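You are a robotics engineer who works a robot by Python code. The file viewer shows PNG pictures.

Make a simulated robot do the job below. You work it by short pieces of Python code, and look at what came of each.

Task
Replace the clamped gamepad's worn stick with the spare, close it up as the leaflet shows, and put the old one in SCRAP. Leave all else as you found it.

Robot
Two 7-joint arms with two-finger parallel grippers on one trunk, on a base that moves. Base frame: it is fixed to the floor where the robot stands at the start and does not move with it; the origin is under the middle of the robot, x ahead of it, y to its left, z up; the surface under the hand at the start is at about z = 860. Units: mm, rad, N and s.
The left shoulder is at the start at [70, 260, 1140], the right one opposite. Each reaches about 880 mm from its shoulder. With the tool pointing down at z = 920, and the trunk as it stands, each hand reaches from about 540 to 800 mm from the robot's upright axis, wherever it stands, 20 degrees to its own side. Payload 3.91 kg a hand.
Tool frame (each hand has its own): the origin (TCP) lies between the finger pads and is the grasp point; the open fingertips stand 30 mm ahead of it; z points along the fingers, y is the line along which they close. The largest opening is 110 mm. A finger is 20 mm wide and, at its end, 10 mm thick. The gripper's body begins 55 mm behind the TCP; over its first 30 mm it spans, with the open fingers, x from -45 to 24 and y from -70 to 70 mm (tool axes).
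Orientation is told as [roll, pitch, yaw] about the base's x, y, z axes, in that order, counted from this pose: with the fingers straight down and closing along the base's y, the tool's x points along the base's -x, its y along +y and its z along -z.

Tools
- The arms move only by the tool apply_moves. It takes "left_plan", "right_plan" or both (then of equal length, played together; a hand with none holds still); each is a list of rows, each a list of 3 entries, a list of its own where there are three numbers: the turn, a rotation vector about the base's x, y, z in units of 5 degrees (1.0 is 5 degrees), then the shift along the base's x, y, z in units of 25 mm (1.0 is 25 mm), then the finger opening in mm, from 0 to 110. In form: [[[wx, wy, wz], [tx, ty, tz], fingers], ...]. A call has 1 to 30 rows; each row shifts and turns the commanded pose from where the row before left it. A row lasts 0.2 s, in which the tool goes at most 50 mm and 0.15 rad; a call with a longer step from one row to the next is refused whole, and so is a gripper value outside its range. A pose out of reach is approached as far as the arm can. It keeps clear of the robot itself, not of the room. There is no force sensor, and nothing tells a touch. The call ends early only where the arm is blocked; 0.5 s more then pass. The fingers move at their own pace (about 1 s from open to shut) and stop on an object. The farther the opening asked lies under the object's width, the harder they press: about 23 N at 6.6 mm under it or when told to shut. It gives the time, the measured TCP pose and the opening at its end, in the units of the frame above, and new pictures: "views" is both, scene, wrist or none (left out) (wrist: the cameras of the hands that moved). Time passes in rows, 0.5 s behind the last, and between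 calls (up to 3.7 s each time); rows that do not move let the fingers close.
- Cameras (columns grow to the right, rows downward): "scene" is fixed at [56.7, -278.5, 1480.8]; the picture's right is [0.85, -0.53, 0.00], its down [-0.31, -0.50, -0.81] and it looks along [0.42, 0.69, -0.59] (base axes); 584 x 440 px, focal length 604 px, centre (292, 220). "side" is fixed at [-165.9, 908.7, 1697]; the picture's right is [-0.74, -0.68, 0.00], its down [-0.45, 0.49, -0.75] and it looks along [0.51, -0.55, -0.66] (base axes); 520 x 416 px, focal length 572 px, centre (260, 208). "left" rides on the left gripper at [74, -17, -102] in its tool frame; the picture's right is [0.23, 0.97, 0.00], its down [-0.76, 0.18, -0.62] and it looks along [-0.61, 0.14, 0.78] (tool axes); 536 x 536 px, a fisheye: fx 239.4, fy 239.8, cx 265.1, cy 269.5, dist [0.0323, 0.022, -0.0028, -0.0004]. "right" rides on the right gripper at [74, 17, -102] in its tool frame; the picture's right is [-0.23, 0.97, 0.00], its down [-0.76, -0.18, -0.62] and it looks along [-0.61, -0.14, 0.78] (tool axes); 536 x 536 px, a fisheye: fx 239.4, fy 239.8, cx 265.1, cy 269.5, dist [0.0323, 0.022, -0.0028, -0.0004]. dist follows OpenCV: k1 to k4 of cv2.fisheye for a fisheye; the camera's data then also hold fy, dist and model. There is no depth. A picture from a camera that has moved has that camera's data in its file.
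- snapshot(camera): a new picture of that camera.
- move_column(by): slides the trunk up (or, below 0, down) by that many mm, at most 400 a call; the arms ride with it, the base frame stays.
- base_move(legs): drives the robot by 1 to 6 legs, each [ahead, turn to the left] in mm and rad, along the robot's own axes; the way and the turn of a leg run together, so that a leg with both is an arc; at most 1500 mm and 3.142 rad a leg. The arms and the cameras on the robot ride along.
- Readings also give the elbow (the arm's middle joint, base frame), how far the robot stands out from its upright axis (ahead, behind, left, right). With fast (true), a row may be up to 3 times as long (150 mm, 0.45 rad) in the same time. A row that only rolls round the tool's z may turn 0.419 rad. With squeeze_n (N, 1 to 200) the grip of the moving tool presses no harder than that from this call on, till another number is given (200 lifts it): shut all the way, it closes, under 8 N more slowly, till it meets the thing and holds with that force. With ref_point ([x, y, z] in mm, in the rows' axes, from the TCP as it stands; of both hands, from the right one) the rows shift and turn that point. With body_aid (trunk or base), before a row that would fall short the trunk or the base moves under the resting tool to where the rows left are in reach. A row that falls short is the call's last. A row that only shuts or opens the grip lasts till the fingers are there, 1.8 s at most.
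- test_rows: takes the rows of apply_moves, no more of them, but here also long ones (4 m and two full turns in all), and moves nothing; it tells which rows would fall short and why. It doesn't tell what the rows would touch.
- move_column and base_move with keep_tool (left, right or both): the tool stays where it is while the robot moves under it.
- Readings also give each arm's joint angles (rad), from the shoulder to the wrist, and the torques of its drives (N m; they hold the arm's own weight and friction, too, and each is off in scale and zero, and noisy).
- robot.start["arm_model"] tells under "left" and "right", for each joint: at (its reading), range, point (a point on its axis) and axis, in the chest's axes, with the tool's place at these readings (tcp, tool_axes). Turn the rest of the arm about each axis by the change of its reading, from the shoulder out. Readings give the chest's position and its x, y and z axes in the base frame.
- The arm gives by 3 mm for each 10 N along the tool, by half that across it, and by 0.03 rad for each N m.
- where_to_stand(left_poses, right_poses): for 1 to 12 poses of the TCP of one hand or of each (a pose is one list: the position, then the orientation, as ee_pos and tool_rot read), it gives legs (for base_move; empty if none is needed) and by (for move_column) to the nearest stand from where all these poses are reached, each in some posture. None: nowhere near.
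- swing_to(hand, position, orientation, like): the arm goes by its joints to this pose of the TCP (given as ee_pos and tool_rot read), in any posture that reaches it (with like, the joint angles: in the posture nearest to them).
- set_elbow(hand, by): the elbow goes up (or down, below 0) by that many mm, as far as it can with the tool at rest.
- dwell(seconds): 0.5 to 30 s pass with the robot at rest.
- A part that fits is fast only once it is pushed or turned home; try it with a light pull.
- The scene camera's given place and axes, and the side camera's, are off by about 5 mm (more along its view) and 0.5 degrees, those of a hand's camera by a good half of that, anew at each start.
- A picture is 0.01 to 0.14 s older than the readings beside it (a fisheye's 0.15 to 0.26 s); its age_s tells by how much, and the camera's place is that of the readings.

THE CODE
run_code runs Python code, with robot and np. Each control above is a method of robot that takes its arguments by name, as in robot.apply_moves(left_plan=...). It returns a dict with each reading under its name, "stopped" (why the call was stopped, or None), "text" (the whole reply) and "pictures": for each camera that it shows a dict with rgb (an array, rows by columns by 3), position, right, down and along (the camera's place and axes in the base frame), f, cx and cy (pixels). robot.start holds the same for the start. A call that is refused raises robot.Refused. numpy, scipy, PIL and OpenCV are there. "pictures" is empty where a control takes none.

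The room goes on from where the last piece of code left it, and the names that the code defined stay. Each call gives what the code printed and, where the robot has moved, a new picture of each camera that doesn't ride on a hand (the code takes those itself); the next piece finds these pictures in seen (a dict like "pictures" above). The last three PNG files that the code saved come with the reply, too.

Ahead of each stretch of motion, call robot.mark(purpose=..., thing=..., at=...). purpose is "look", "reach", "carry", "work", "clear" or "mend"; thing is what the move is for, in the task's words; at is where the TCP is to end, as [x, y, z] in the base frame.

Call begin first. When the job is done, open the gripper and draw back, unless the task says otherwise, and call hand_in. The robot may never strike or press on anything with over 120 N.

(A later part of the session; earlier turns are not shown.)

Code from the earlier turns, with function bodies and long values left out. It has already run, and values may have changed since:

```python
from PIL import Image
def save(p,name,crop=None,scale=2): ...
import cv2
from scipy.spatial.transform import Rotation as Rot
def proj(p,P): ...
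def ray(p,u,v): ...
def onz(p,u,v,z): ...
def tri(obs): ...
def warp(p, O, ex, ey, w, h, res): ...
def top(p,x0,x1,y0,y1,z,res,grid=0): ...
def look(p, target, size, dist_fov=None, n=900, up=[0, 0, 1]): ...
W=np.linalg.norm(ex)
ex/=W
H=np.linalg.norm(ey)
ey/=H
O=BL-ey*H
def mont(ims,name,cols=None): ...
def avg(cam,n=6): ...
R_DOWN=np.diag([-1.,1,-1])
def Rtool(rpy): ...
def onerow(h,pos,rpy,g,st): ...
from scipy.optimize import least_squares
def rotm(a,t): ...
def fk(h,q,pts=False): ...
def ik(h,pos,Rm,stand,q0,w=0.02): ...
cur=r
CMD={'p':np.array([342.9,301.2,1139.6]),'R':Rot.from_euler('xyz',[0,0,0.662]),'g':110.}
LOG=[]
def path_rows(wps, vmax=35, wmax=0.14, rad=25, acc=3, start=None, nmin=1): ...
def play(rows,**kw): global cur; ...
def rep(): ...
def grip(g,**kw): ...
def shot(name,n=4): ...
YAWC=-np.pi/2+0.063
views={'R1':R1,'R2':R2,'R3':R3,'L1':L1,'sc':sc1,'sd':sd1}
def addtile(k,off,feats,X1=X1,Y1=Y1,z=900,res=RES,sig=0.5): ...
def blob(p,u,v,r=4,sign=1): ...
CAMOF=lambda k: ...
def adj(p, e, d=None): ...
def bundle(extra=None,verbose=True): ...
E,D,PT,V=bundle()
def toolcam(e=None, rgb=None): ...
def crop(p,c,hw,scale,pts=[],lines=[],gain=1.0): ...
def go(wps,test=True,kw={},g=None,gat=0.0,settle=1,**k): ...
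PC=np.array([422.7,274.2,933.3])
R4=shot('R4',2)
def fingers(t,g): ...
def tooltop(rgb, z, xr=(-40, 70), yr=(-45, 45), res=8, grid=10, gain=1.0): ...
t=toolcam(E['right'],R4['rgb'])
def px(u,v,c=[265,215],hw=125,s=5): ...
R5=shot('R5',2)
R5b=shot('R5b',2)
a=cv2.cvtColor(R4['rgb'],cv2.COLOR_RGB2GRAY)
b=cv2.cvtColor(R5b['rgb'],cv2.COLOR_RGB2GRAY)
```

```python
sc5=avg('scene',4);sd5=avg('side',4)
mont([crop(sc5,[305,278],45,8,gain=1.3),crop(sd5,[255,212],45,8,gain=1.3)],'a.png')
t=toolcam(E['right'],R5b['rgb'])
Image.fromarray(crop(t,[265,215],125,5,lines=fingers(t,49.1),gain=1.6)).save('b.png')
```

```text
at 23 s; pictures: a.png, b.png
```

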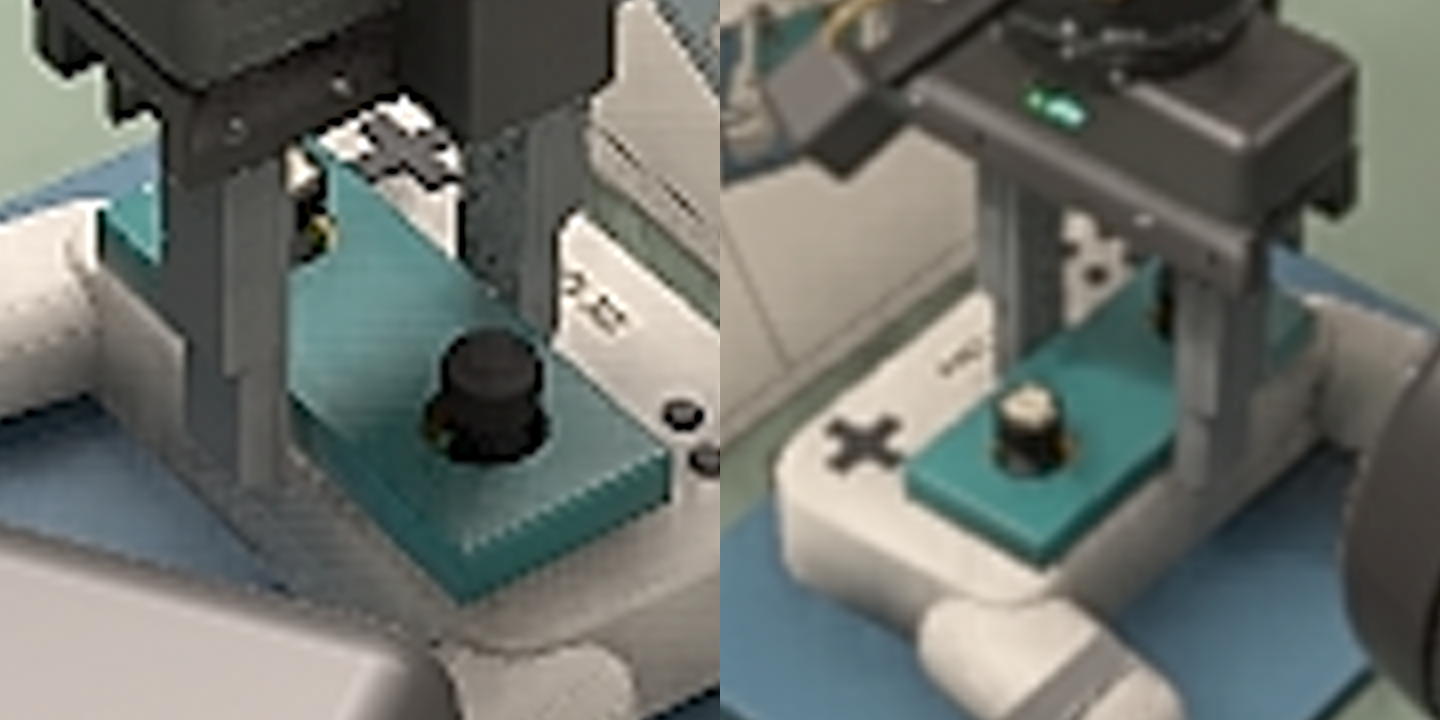

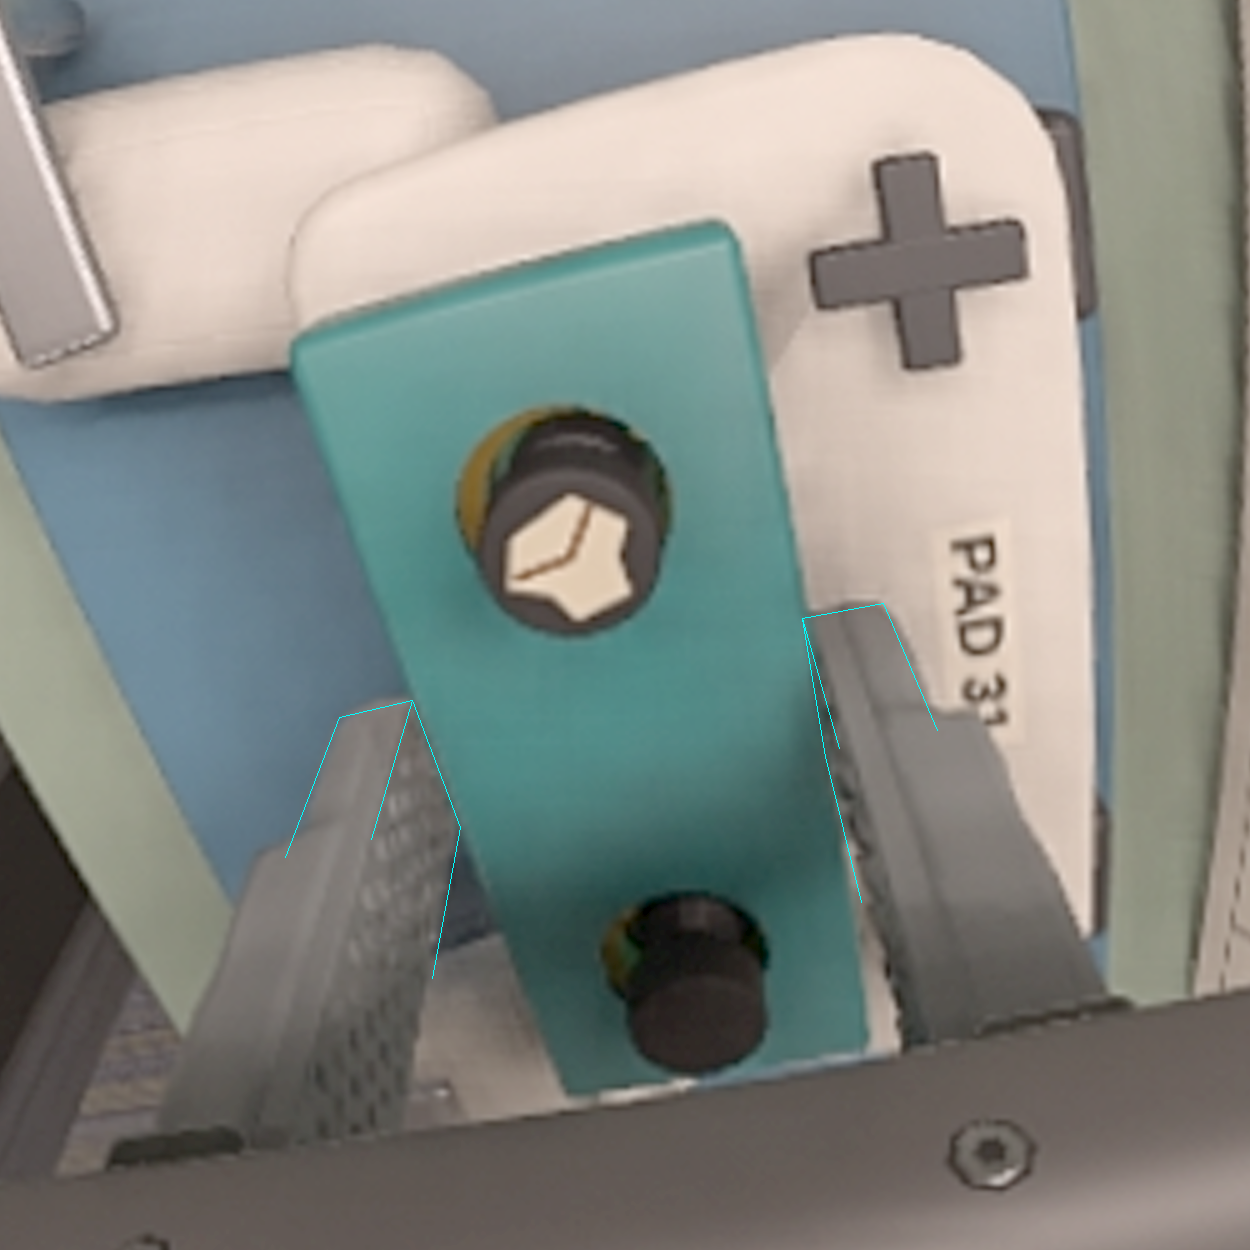

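```python
views['R4']=R4;views['R5']=R5b
def pnp(p,obs,pts,e=None,prior=(5,0.02)):
    e=E['right'] if e is None else e
    def f(d):
        q=adj(p,e,d)
        return np.r_[(proj(q,np.array([pts[k] for k in obs]))-np.array(list(obs.values()))).ravel()/0.3,d[:3]/prior[0],d[3:]/prior[1]]
    s=least_squares(f,np.zeros(6),x_scale=[1]*3+[.003]*3);q=adj(p,e,s.x)
    print(' d',s.x[:3].round(1),(s.x[3:]*1000).round(1),'res',(s.fun[:-6]*.3).round(1))
    return q
def toolpose(q):
    t=toolcam(E['right']);Bt=np.array([t['right'],t['down'],t['along']]).T;B=np.array([q['right'],q['down'],q['along']]).T
    R=B@np.linalg.inv(Bt);return q['position']-R@t['position'],Rot.from_matrix(R@R_DOWN.T).as_euler('xyz')
o4=dict(dp=px(890,266),worn=px(546,552),good=px(677,1008),sFL=blob(R4,327,43.5,6),b4=px(910,957))
o5=dict(dp=px(918,262),worn=px(572,553),good=px(696,1018),sFL=blob(R5b,332,43.5,6))
for p,o in [(R4,o4),(R5b,o5)]:
    q=pnp(p,o,PT,prior=(5,0.003));print(toolpose(q))
ims=[]
for p,q in [(sc5,V['sc']),(sd5,V['sd'])]:
    q=dict(q);q['rgb']=p['rgb'];Rt=Rtool([0,0,YAWC]);c=np.array([421,274,933.4]);g=49.1
    L=[]
    for s in [-1,1]:
        L.append(proj(q,c+np.array([[10,s*g/2,30],[10,s*(g/2+10),30],[-10,s*(g/2+10),30],[-10,s*g/2,30],[10,s*g/2,30]])@Rt.T))
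    L.append(proj(q,np.array([PT[k] for k in ['FL','FR','NR','NL','FL']])))
    ims.append(crop(q,proj(q,c+[0,0,-20]),35,10,lines=L,gain=1.4))
mont(ims,'a.png')
```

```text
d [1.  1.6 3.4] [-2.7  3.1  4.9] res [ 0.3  0.1 -0.1 -0.3 -0.2  0.8 -0.4  0.2  0.3 -0.7]
(array([422.857, 273.945, 937.499]), array([-0.002, -0.003, -1.503]))
 d [-0.3  1.4  1.1] [-3.5  0.5  1.7] res [-0.1  0.3 -0.2 -0.4  0.4  0.2 -0.   0. ]
(array([420.068, 273.575, 935.308]), array([ 0.002, -0.002, -1.505]))
at 23 s; pictures: a.png
```

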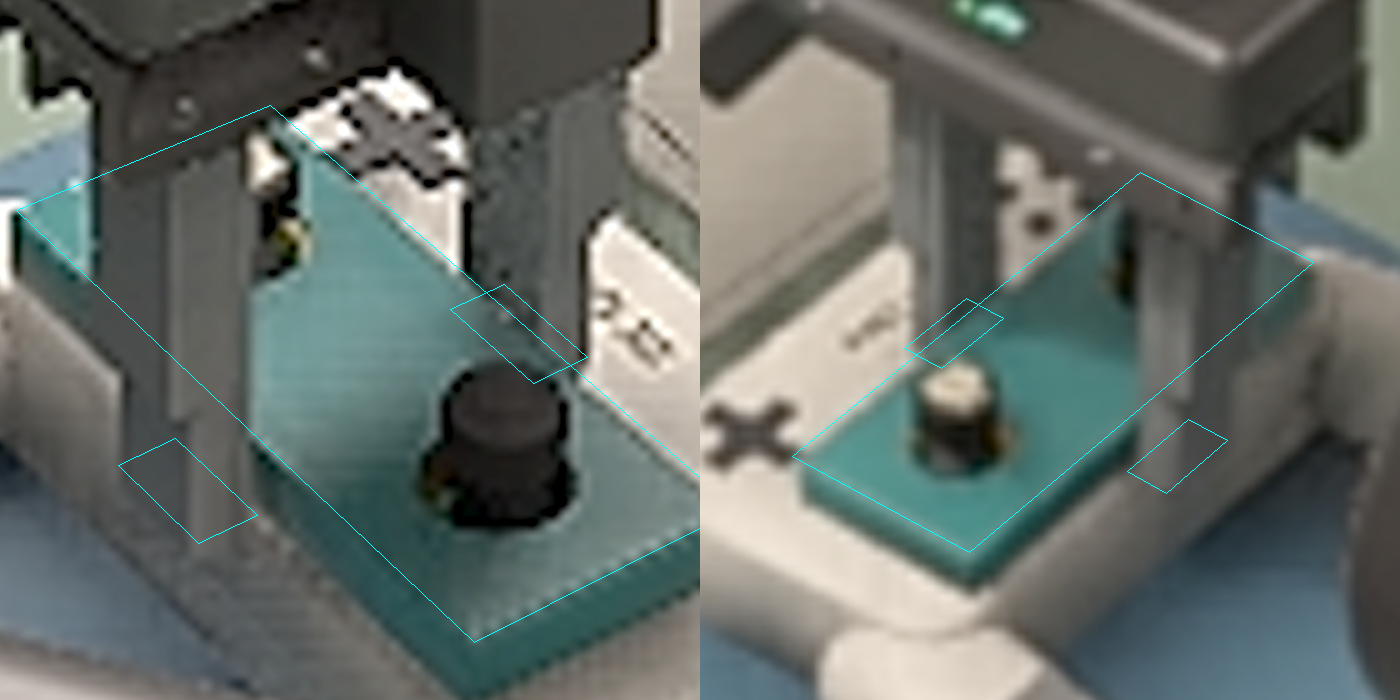

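```python
go([(PC+[1.0,0,3],None)],vmax=2,acc=1,settle=3,test=False)
R6=shot('R6',1)
t=toolcam(E['right'],R6['rgb'])
Image.fromarray(crop(t,[265,215],125,5,lines=fingers(t,cur['right_finger_gap']),gain=1.6)).save('b.png')
```

```text
5 rows
t 26.0 cmd [423.7 274.2 936.3] [ 0.     0.    -1.508] 0.0 | meas [421.7, 275.4, 933.4] [0.004, 0.0, -1.505] 49.1 d [-2.   1.2 -2.9]
   q [1.944, 0.084, -1.936, 1.703, -1.194, 0.323, -0.93] tau [26.32, 6.02, 7.61, -5.27, -1.06, -0.73, -0.19] chest [-0.7, 0.8, 1140.1]
at 27 s; pictures: scene, side, b.png
```

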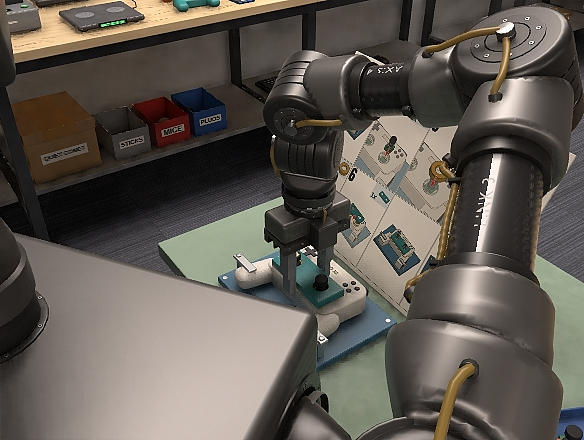

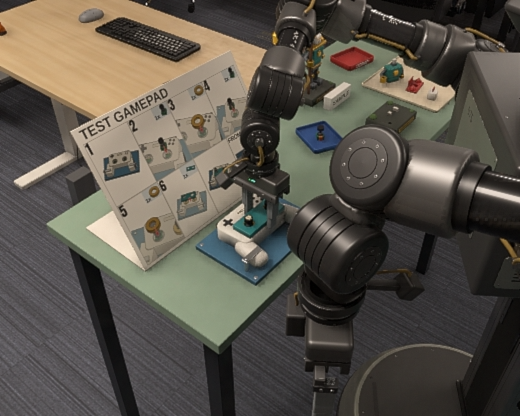

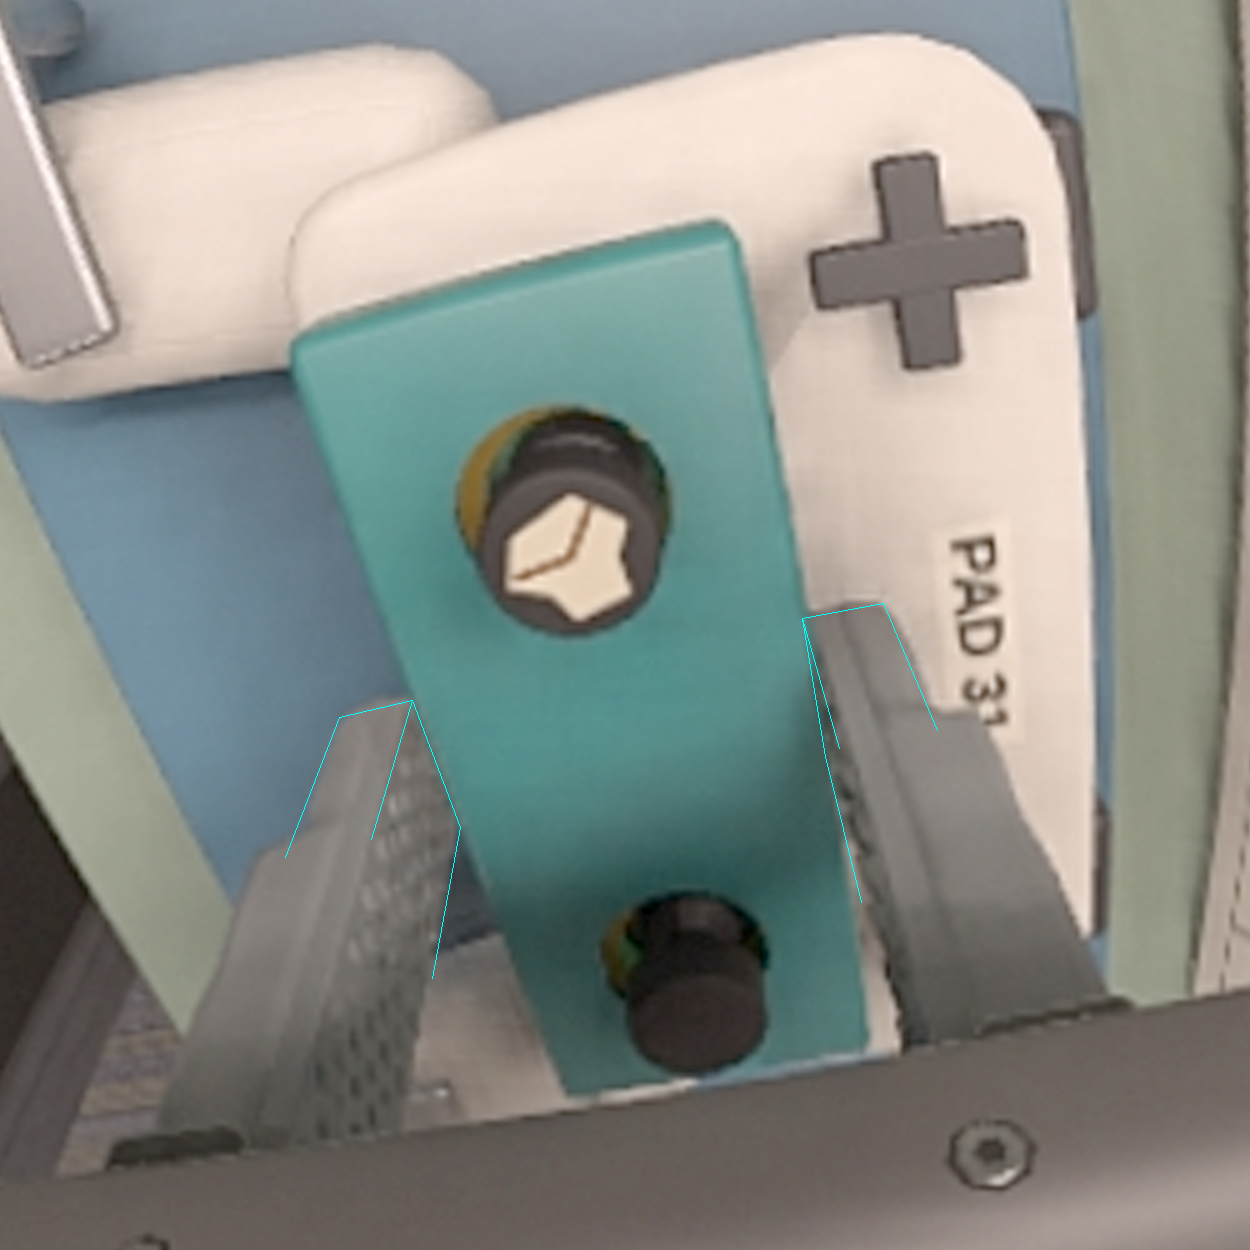

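```python
HD=0.6625
def fkb(q,z=1140.):
    p,R=fk('right',q);Rc=rotm([0,0,1],HD);return Rc@p+[0,0,z],Rc@R
def jac(q,off=30):
    J=[];p0,R0_=fkb(q);t0=p0+R0_[:,2]*off
    for i in range(7):
        d=np.zeros(7);d[i]=1e-4;p,R=fkb(q+d);J.append(np.r_[(p+R[:,2]*off-t0)/1e-4/1000,Rot.from_matrix(R@R0_.T).as_rotvec()/1e-4])
    return np.array(J)
for c,m in LOG:
    q=np.array(m['right_joint angles']);p,R=fkb(q)
    print(c['p'],p.round(1),Rot.from_matrix(R@R_DOWN.T).as_euler('xyz'),m['right_joint torques'])
J=jac(q);print(J)
tau=[np.array(m['right_joint torques']) for c,m in LOG]
Wt=1/np.array([1,1,1,1,.2,.2,.2])
for a,b in [(1,2),(2,3),(0,2)]:
    F=np.linalg.lstsq(J[:,:3]*Wt[:,None],(tau[b]-tau[a])*Wt,rcond=None)[0];print(a,b,F,(tau[b]-tau[a])-J[:,:3]@F)
```

```text
[425. 274. 985.] [424.3 273.3 983.8] [-0.    -0.003 -1.508] [22.52, 5.4, 7.93, -4.46, -0.16, 0.04, -0.21]
[422.7 274.2 933.3] [423.  272.8 933.5] [ 0.001 -0.004 -1.51 ] [21.98, 4.3, 7.41, -2.97, -0.04, -0.08, -0.13]
[422.7 274.2 933.3] [421.2 273.1 933.1] [ 0.002  0.001 -1.505] [22.58, 4.91, 7.33, -4.26, -0.4, -0.59, -0.24]
[423.7 274.2 936.3] [421.9 272.7 933.6] [ 0.003  0.001 -1.508] [26.32, 6.02, 7.61, -5.27, -1.06, -0.73, -0.19]
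[[ 0.186  0.145  0.431  0.615 -0.788 -0.   ]
 [ 0.352 -0.125  0.079  0.287  0.224 -0.931]
 [-0.277  0.26   0.237  0.783  0.504  0.363]
 [-0.224 -0.237 -0.094 -0.465  0.088  0.881]
 [-0.185  0.218 -0.     0.722  0.613  0.32 ]
 [-0.168 -0.142 -0.001 -0.647  0.762 -0.   ]
 [ 0.     0.     0.     0.003  0.002 -1.   ]]
1 2 [2.541 0.648 0.621] [-0.235 -0.253  0.309 -0.509 -0.031  0.009 -0.11 ]
2 3 [ 2.047 -1.343  7.457] [ 0.342 -0.365 -0.567 -0.166  0.013  0.016  0.05 ]
0 2 [ 2.355  1.138 -1.862] [ 0.257 -1.031  0.197  0.821 -0.052 -0.074 -0.03 ]
at 27 s; pictures: none, as the robot has not moved
```

```python
robot.mark(purpose='mend',thing="gamepad's cover: grip 2 mm higher",at=[422.9,274.2,935.5])
PC2=np.array([422.9,274.2,935.5])
go([(PC2,None)],g=55,vmax=2,acc=1,settle=3,test=False)
R7=shot('R7',1)
grip(0)
R8=shot('R8',1)
ims=[]
for p in [R7,R8]:
    t=toolcam(E['right'],p['rgb']);ims.append(crop(t,[265,215],125,3.2,lines=fingers(t,p['meas'][2]),gain=1.6))
mont(ims,'b.png')
```

```text
4 rows
t 28.3 cmd [422.9 274.2 935.5] [ 0.     0.    -1.508] 55.0 | meas [424.3, 273.2, 935.0] [0.003, 0.0, -1.507] 55.2 d [ 1.4 -1.  -0.5]
   q [1.946, 0.084, -1.936, 1.698, -1.197, 0.328, -0.935] tau [23.11, 3.44, 8.41, -3.37, -0.13, 0.0, -0.19] chest [-0.4, 0.8, 1140.2]
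t 29.4 cmd [422.9 274.2 935.5] [ 0.     0.    -1.508] 0 | meas [424.5, 273.3, 934.8] [0.0, -0.002, -1.507] 46.3 d [ 1.6 -0.9 -0.7]
   q [1.946, 0.084, -1.937, 1.695, -1.196, 0.33, -0.939] tau [22.82, 3.43, 8.07, -3.43, -0.06, -0.09, -0.14] chest [0.4, 0.7, 1140.5]
at 29 s; pictures: scene, side, b.png
```

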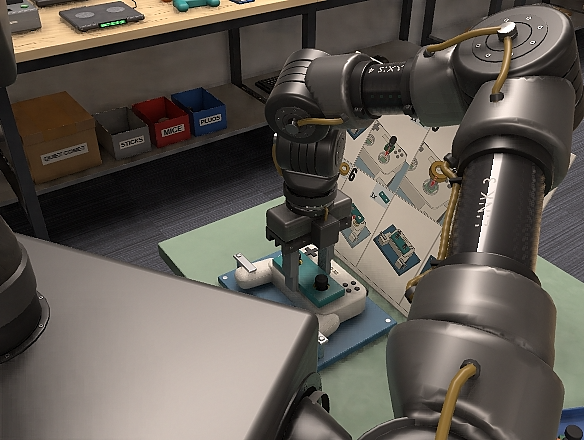

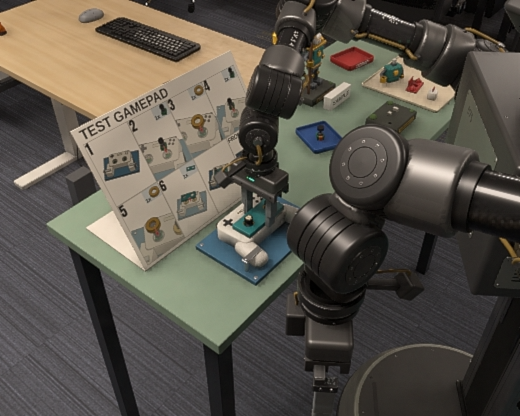

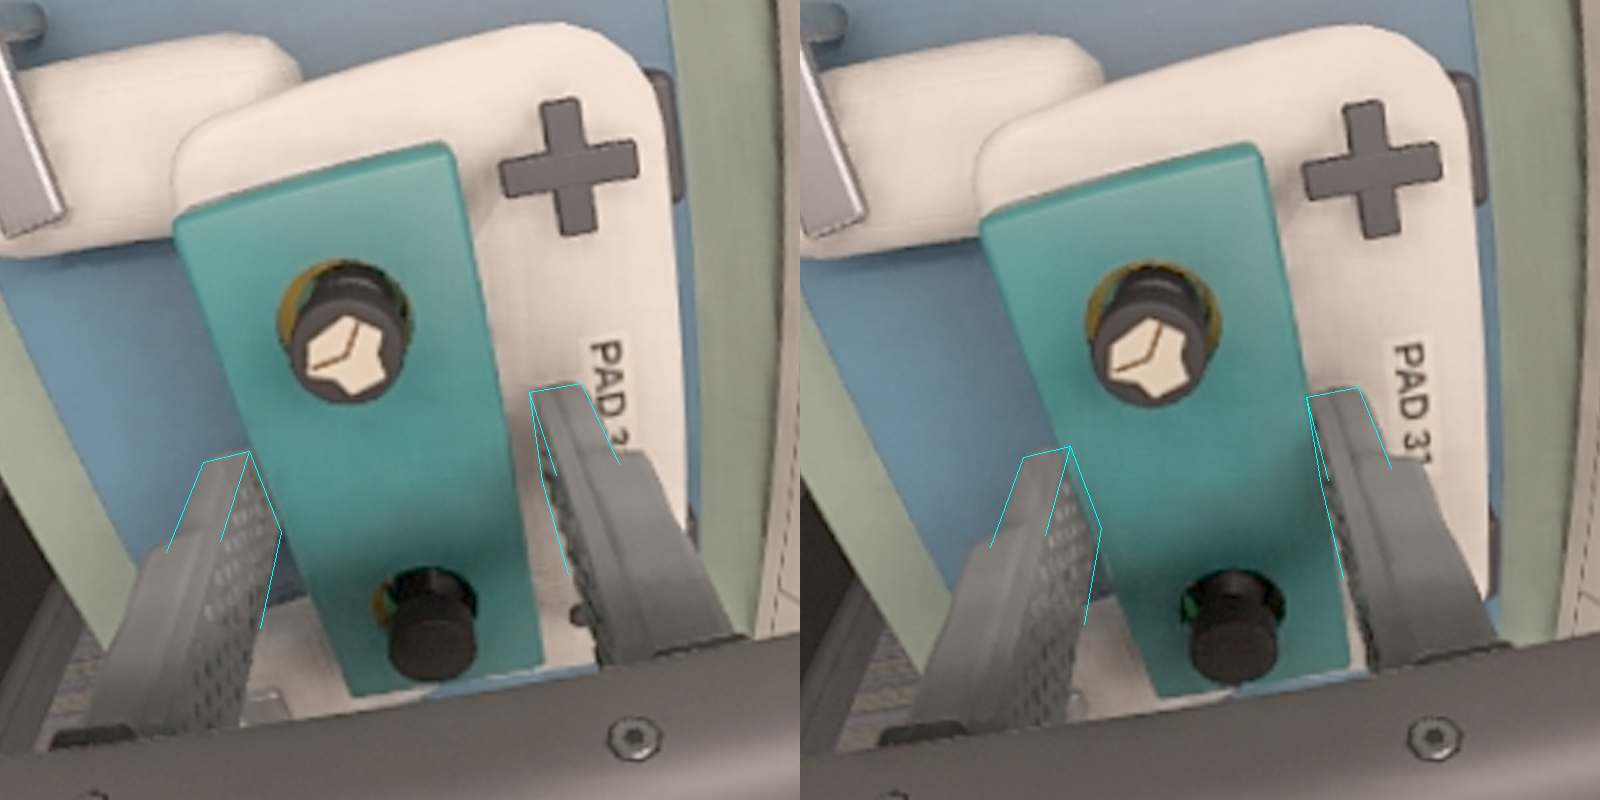

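```python
robot.mark(purpose='work',thing="gamepad's cover: pull it off",at=[422.9,274.2,982])
def zrows(steps,g=None):
    return [[[0,0,0],[0,0,s/25],float(CMD['g'] if g is None else g)] for s in steps]
play(zrows([2,2,2,2,3,3,4,6,8,8,5,1.5,0,0]))
R9=shot('R9',2);save(R9,'r.png')
sc9=avg('scene',2);sd9=avg('side',2)
mont([crop(sc9,[305,265],45,8,gain=1.3),crop(sd9,[255,205],45,8,gain=1.3)],'a.png')
```

```text
t 32.3 cmd [422.9 274.2 982. ] [ 0.     0.    -1.508] 0.0 | meas [422.0, 273.7, 982.0] [0.0, -0.002, -1.507] 46.3 d [-0.9 -0.5 -0. ]
   q [2.039, 0.086, -1.911, 1.686, -1.223, 0.428, -0.948] tau [22.58, 4.24, 7.9, -4.13, -0.1, -0.03, -0.16] chest [-0.6, -0.5, 1139.9]
at 32 s; pictures: scene, side, r.png, a.png
```

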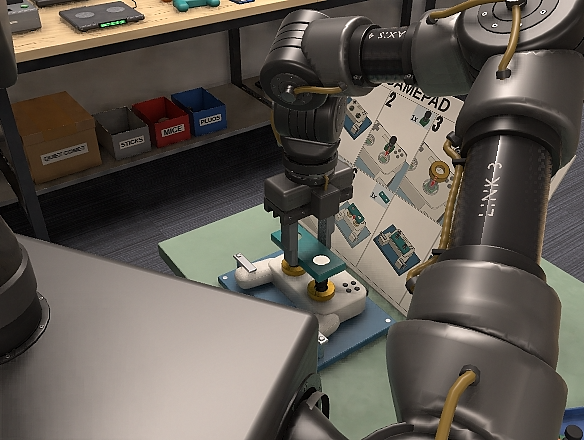

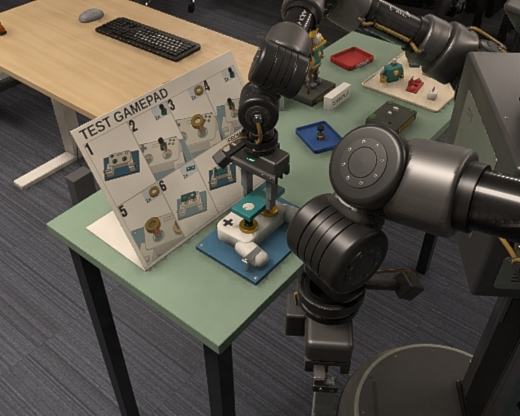

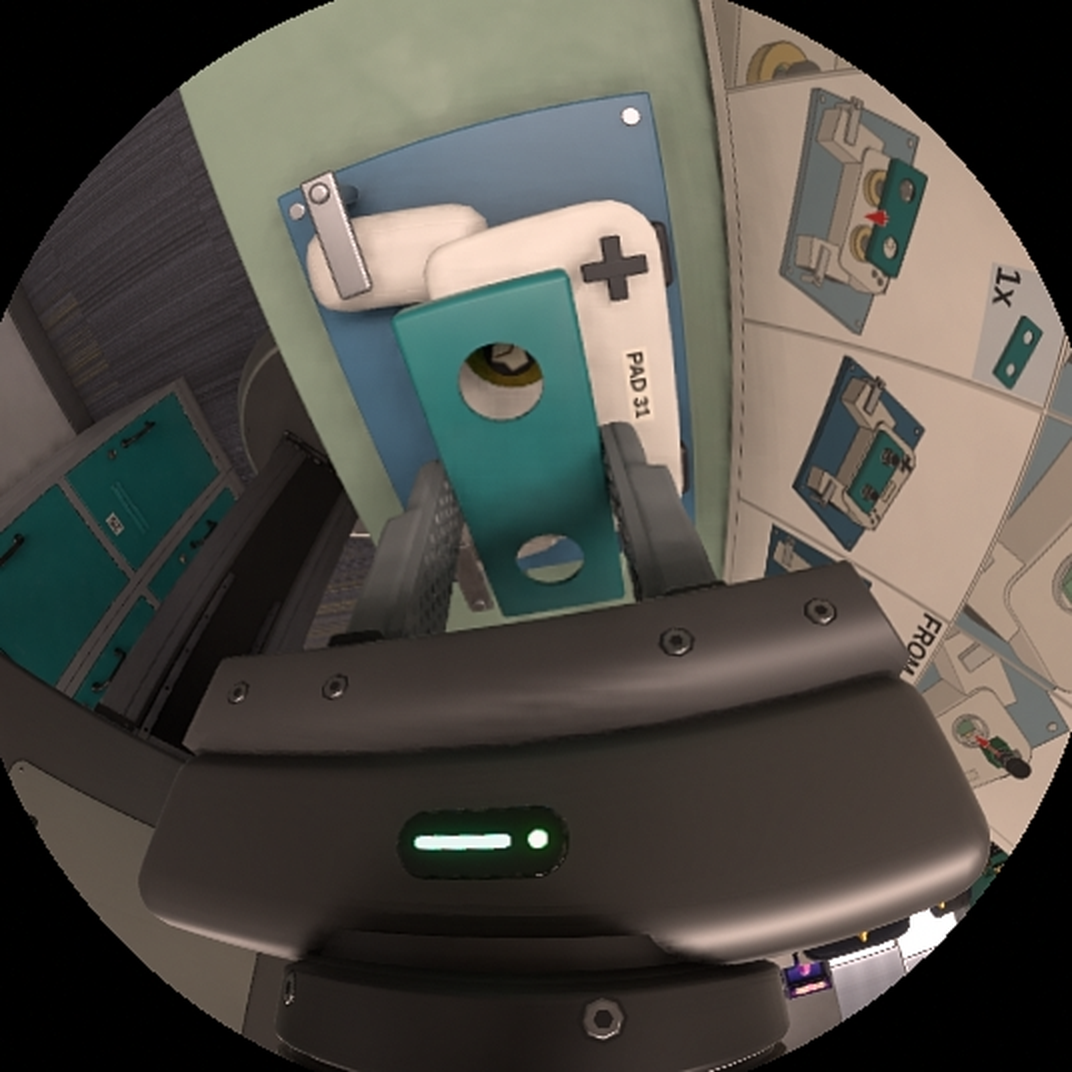

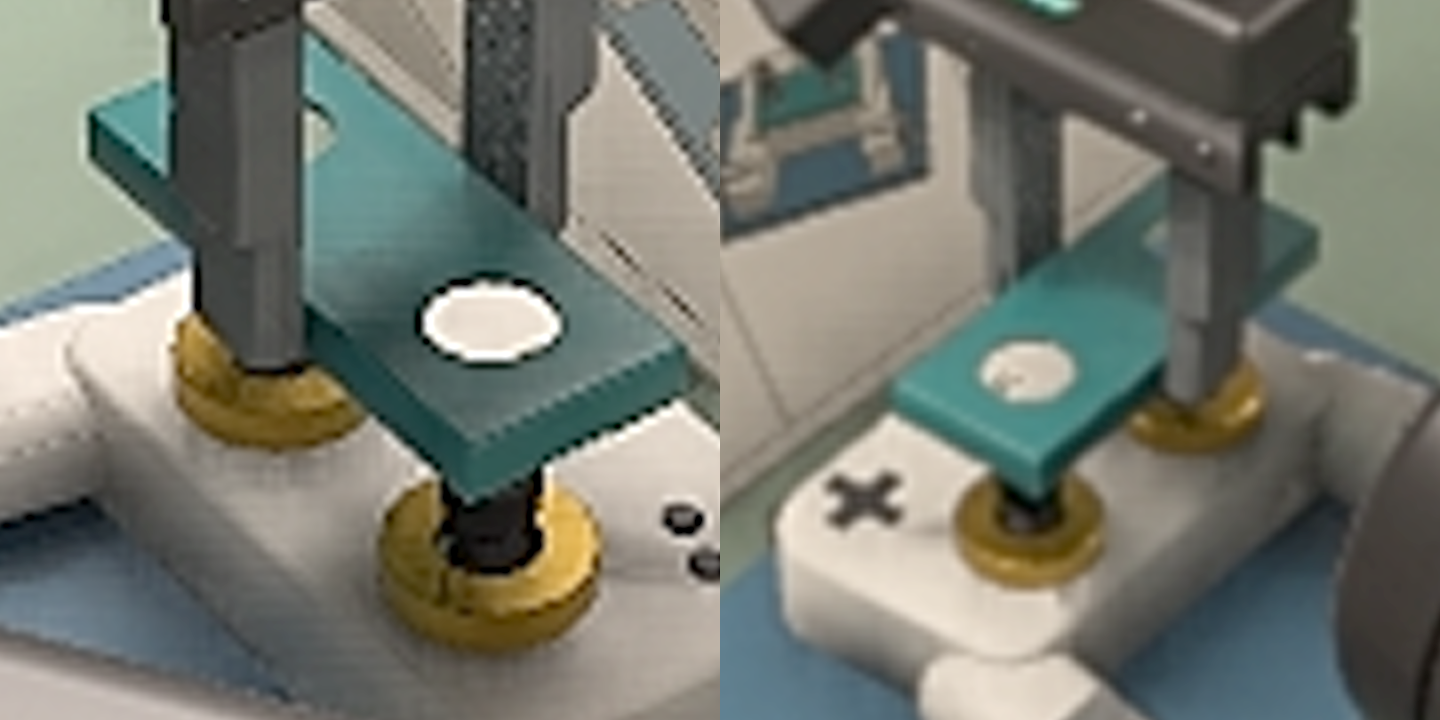

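```python
ims=[]
P0=onz(V['sc'],159,244,860);print(P0)
for k in ['R2','L1','sc','sd']:
    ims.append(top(V[k],P0[0]-30,P0[0]+30,P0[1]-30,P0[1]+30,860,6,10))
P1=onz(V['sc'],453,357,860);print(P1)
for k in ['R1','R2','L1','sc']:
    ims.append(top(V[k],P1[0]-30,P1[0]+30,P1[1]-30,P1[1]+30,860,6,10))
P2=PT['sNR']
for k in ['R1','R2','L1','sc']:
    ims.append(top(V[k],P2[0]-30,P2[0]+30,P2[1]-30,P2[1]+30,860,6,10))
mont(ims,'a.png',4)
for p in [[440,30,893,0,0,YAWC],[460,20,893,0,0,YAWC],[470,30,893,0,0,YAWC],[430,120,892,0,0,0.06],[470,110,892,0,0,0.06],[430,120,892,0,0,YAWC]]:
    t=robot.test_rows(right_plan=[onerow('right',[430,100,980],p[3:],0,cur),[[0,0,0],list((np.array(p[:3])-[430,100,980])/25),0]]);q,e,m=ik('right',p[:3],Rtool(p[3:]),(0,0,HD,1140),np.array(cur['right_joint angles']))
    print(p,t['text'],q,m.min().round(2))
```

```text
[286.47  515.348 860.   ]
[530.401  79.768 860.   ]
[440, 30, 893, 0, 0, -1.5077963267948966] every row is in reach [ 2.011  0.616 -2.133  2.462 -1.112  0.006 -0.796] 0.05
[460, 20, 893, 0, 0, -1.5077963267948966] every row is in reach [ 2.013  0.686 -2.14   2.427 -1.138  0.021 -0.894] 0.09
[470, 30, 893, 0, 0, -1.5077963267948966] every row is in reach [ 2.004  0.68  -2.132  2.374 -1.142  0.04  -0.934] 0.14
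[430, 120, 892, 0, 0, 0.06] every row is in reach [ 1.967  0.392 -2.074  2.236 -1.082  0.086 -2.338] 0.28
[470, 110, 892, 0, 0, 0.06] every row is in reach [ 1.97   0.478 -2.105  2.164 -1.097  0.111 -2.493] 0.35
[430, 120, 892, 0, 0, -1.5077963267948966] every row is in reach [ 1.964  0.394 -2.069  2.236 -1.087  0.086 -0.771] 0.28
at 32 s; pictures: scene, side, a.png
```

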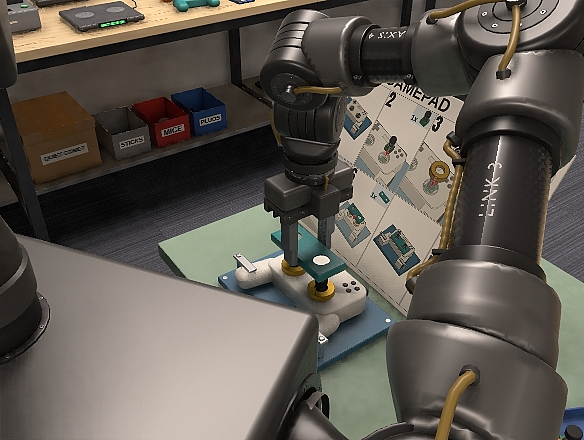

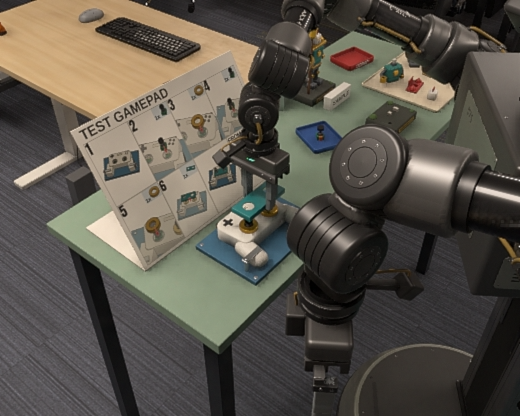

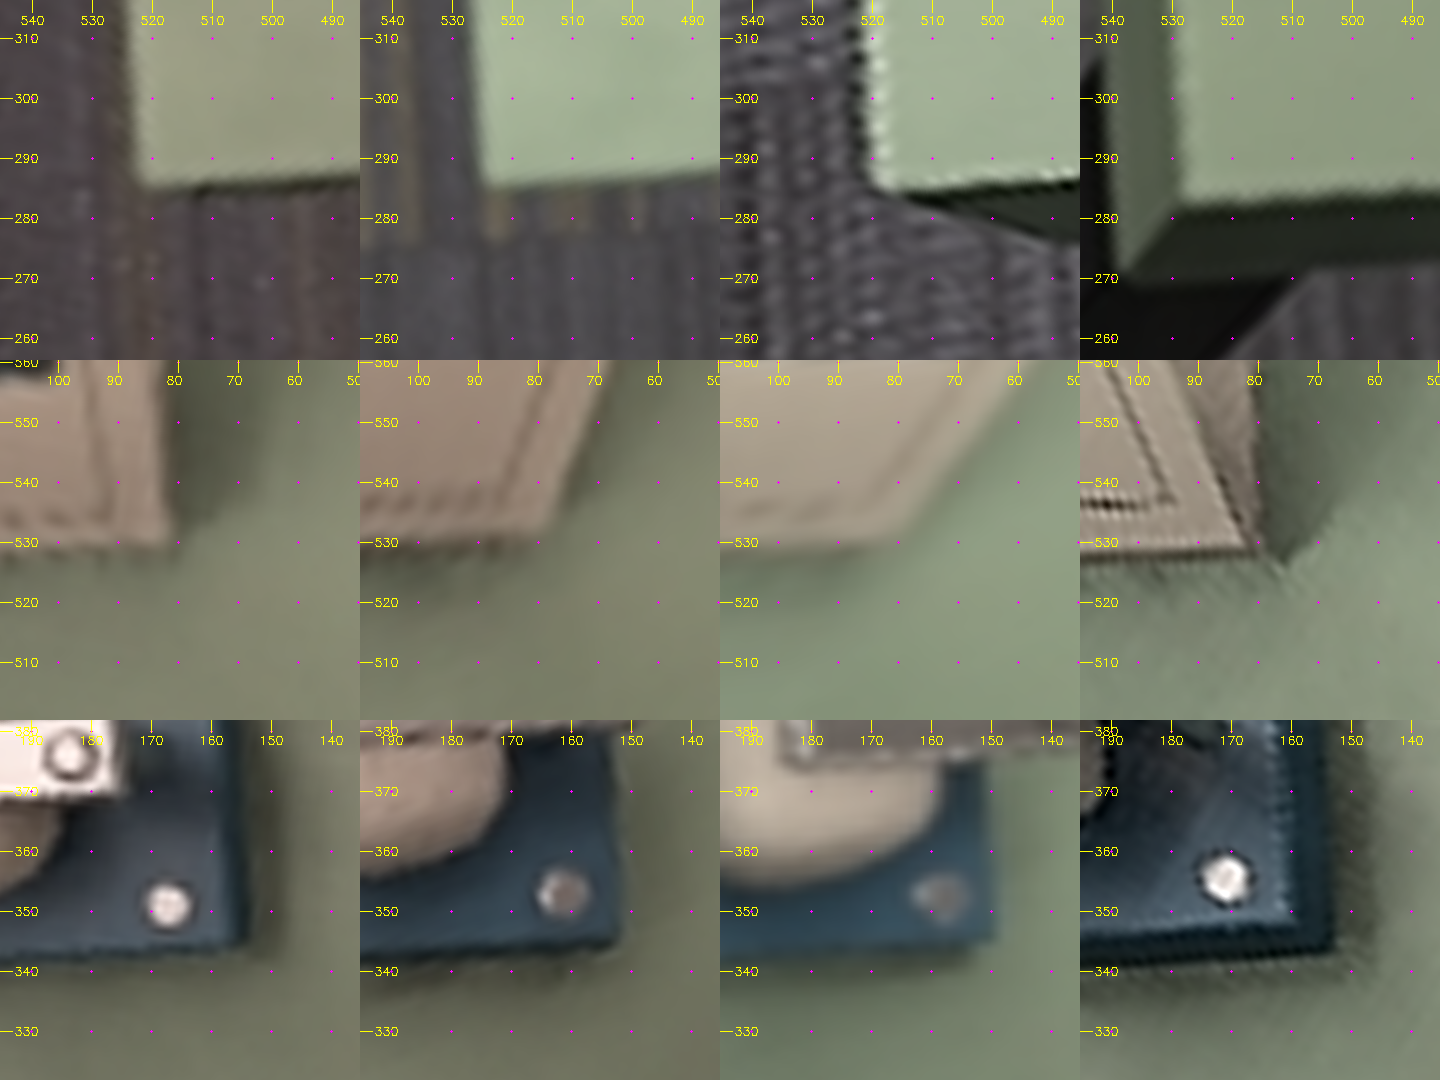

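```python
PCT=np.array([462,35,891.7])
robot.mark(purpose='carry',thing="gamepad's cover",at=PCT.tolist())
rows=path_rows([([462,35,972],None,None),([462,35,898],None,None)],vmax=36,rad=60)+zrows([-3.3,-2,-1,0,0])
print(robot.test_rows(right_plan=rows)['text'])
play(rows)
R10=shot('R10',1);save(R10,'r.png')
t=toolcam(E['right'],R10['rgb'])
mont([tooltop(p['rgb'],24,(-65,70),(-40,40),res=6) for p in [R8,R9,R10]],'a.png')
```

```text
every row is in reach
t 35.6 cmd [462.   35.  891.7] [ 0.     0.    -1.508] 0.0 | meas [462.7, 35.2, 890.6] [0.0, -0.002, -1.507] 46.3 d [ 0.7  0.2 -1.1]
   q [1.944, 0.681, -2.026, 2.389, -1.218, 0.044, -0.894] tau [17.91, -1.33, 7.54, -1.51, -0.1, 0.02, -0.2] chest [0.3, -0.5, 1136.7]
at 36 s; pictures: scene, side, r.png, a.png
```

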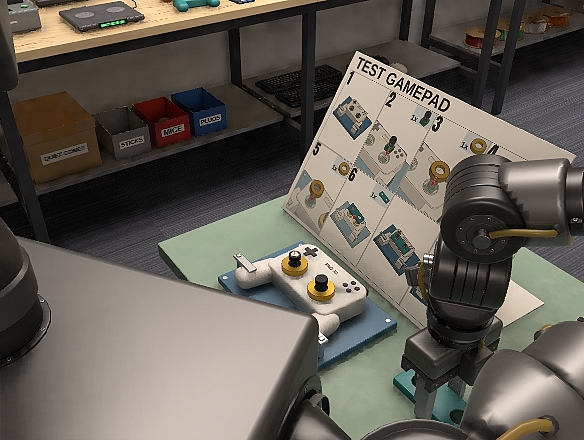

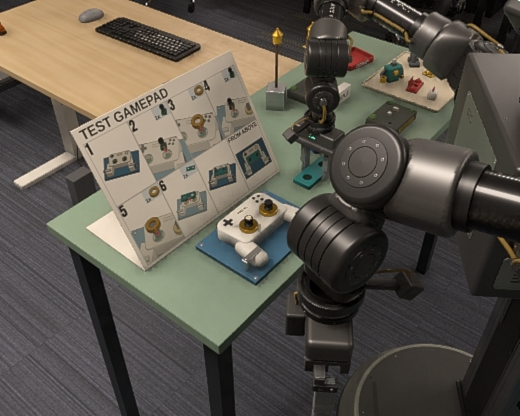

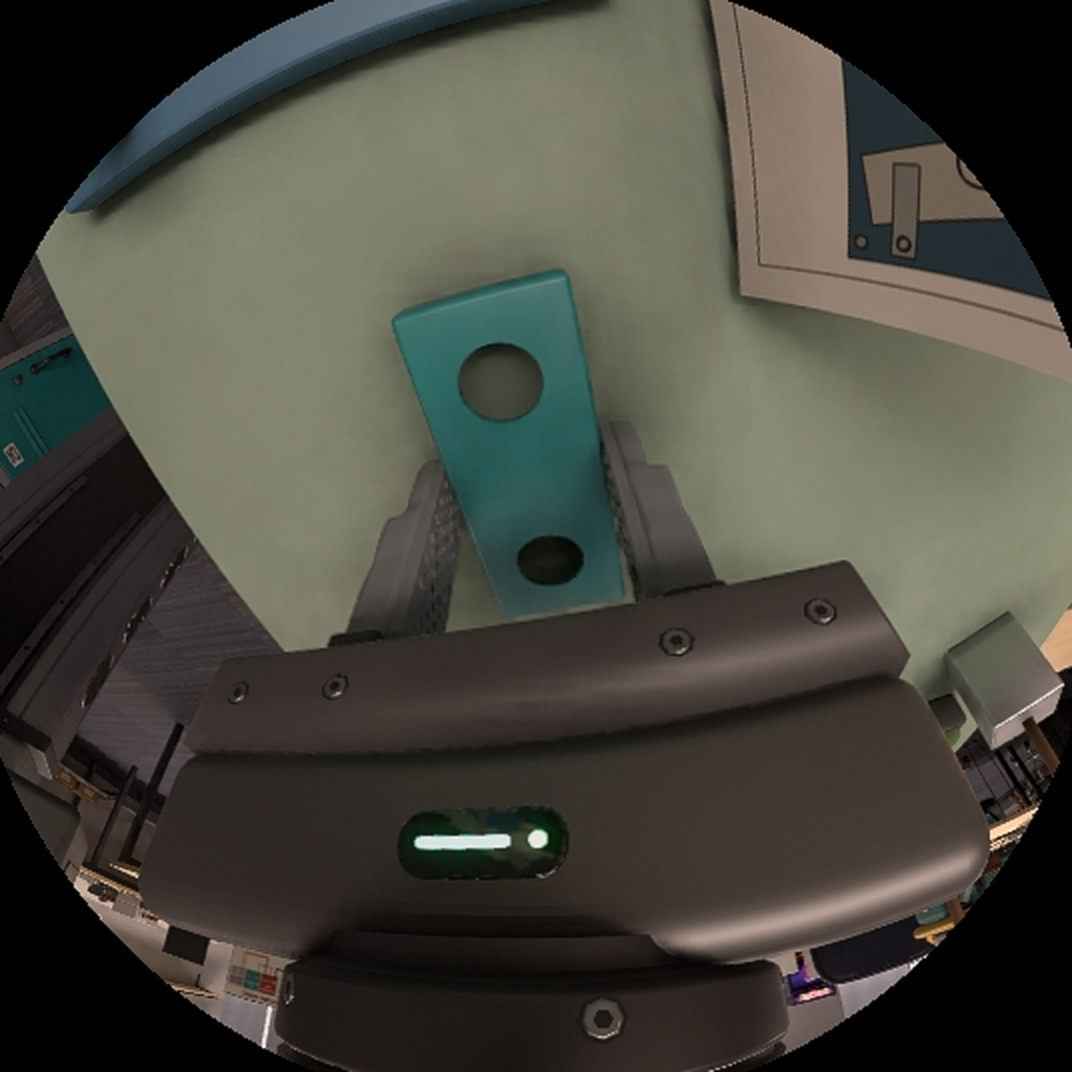

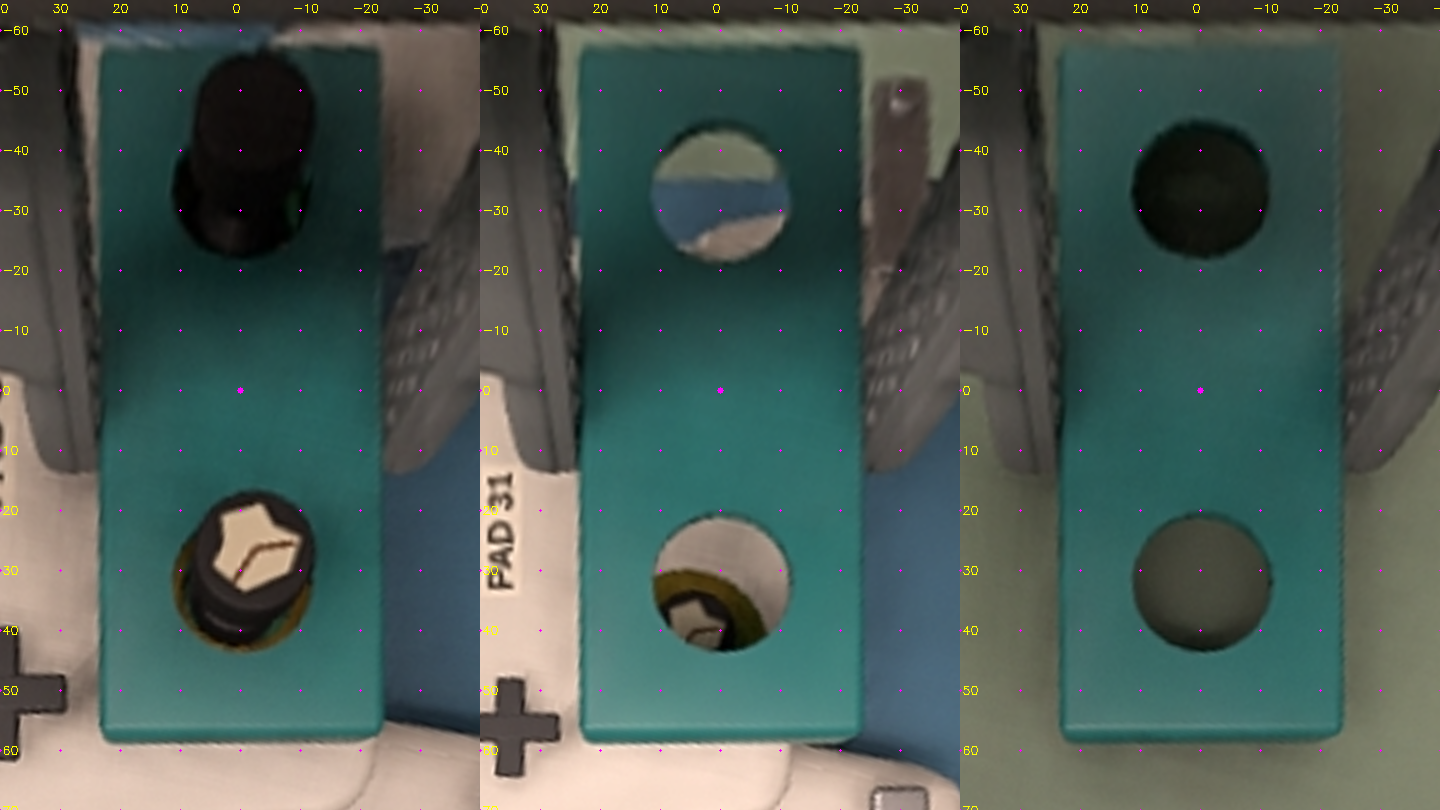

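```python
robot.mark(purpose='clear',thing="gamepad's cover",at=[462,35,930])
grip(58)
R11=shot('R11',1)
sc11=avg('scene',6);sd11=avg('side',6)
mont([tooltop(p['rgb'],24,(-65,70),(-40,40),res=6) for p in [R10,R11]],'a.png')
def withrgb(q,p): q=dict(q);q['rgb']=p['rgb'];return q
mont([top(withrgb(V['sc'],sc11),390,460,210,340,910,9,10),top(withrgb(V['sd'],sd11),390,460,210,340,910,9,10)],'b.png',1)
Image.fromarray(warp(sc11,O-ex*10-ey*10,ex,ey,W+20,H+20,3.2)).save('c.png')
```

```text
t 36.4 cmd [462.   35.  891.7] [ 0.     0.    -1.508] 58 | meas [462.7, 35.5, 890.5] [0.0, -0.004, -1.507] 58.4 d [ 0.7  0.5 -1.2]
   q [1.943, 0.681, -2.026, 2.388, -1.218, 0.044, -0.894] tau [18.71, -0.59, 7.51, -1.2, -0.21, -0.03, -0.15] chest [0.3, -0.4, 1136.7]
at 36 s; pictures: scene, side, a.png, b.png, c.png
```

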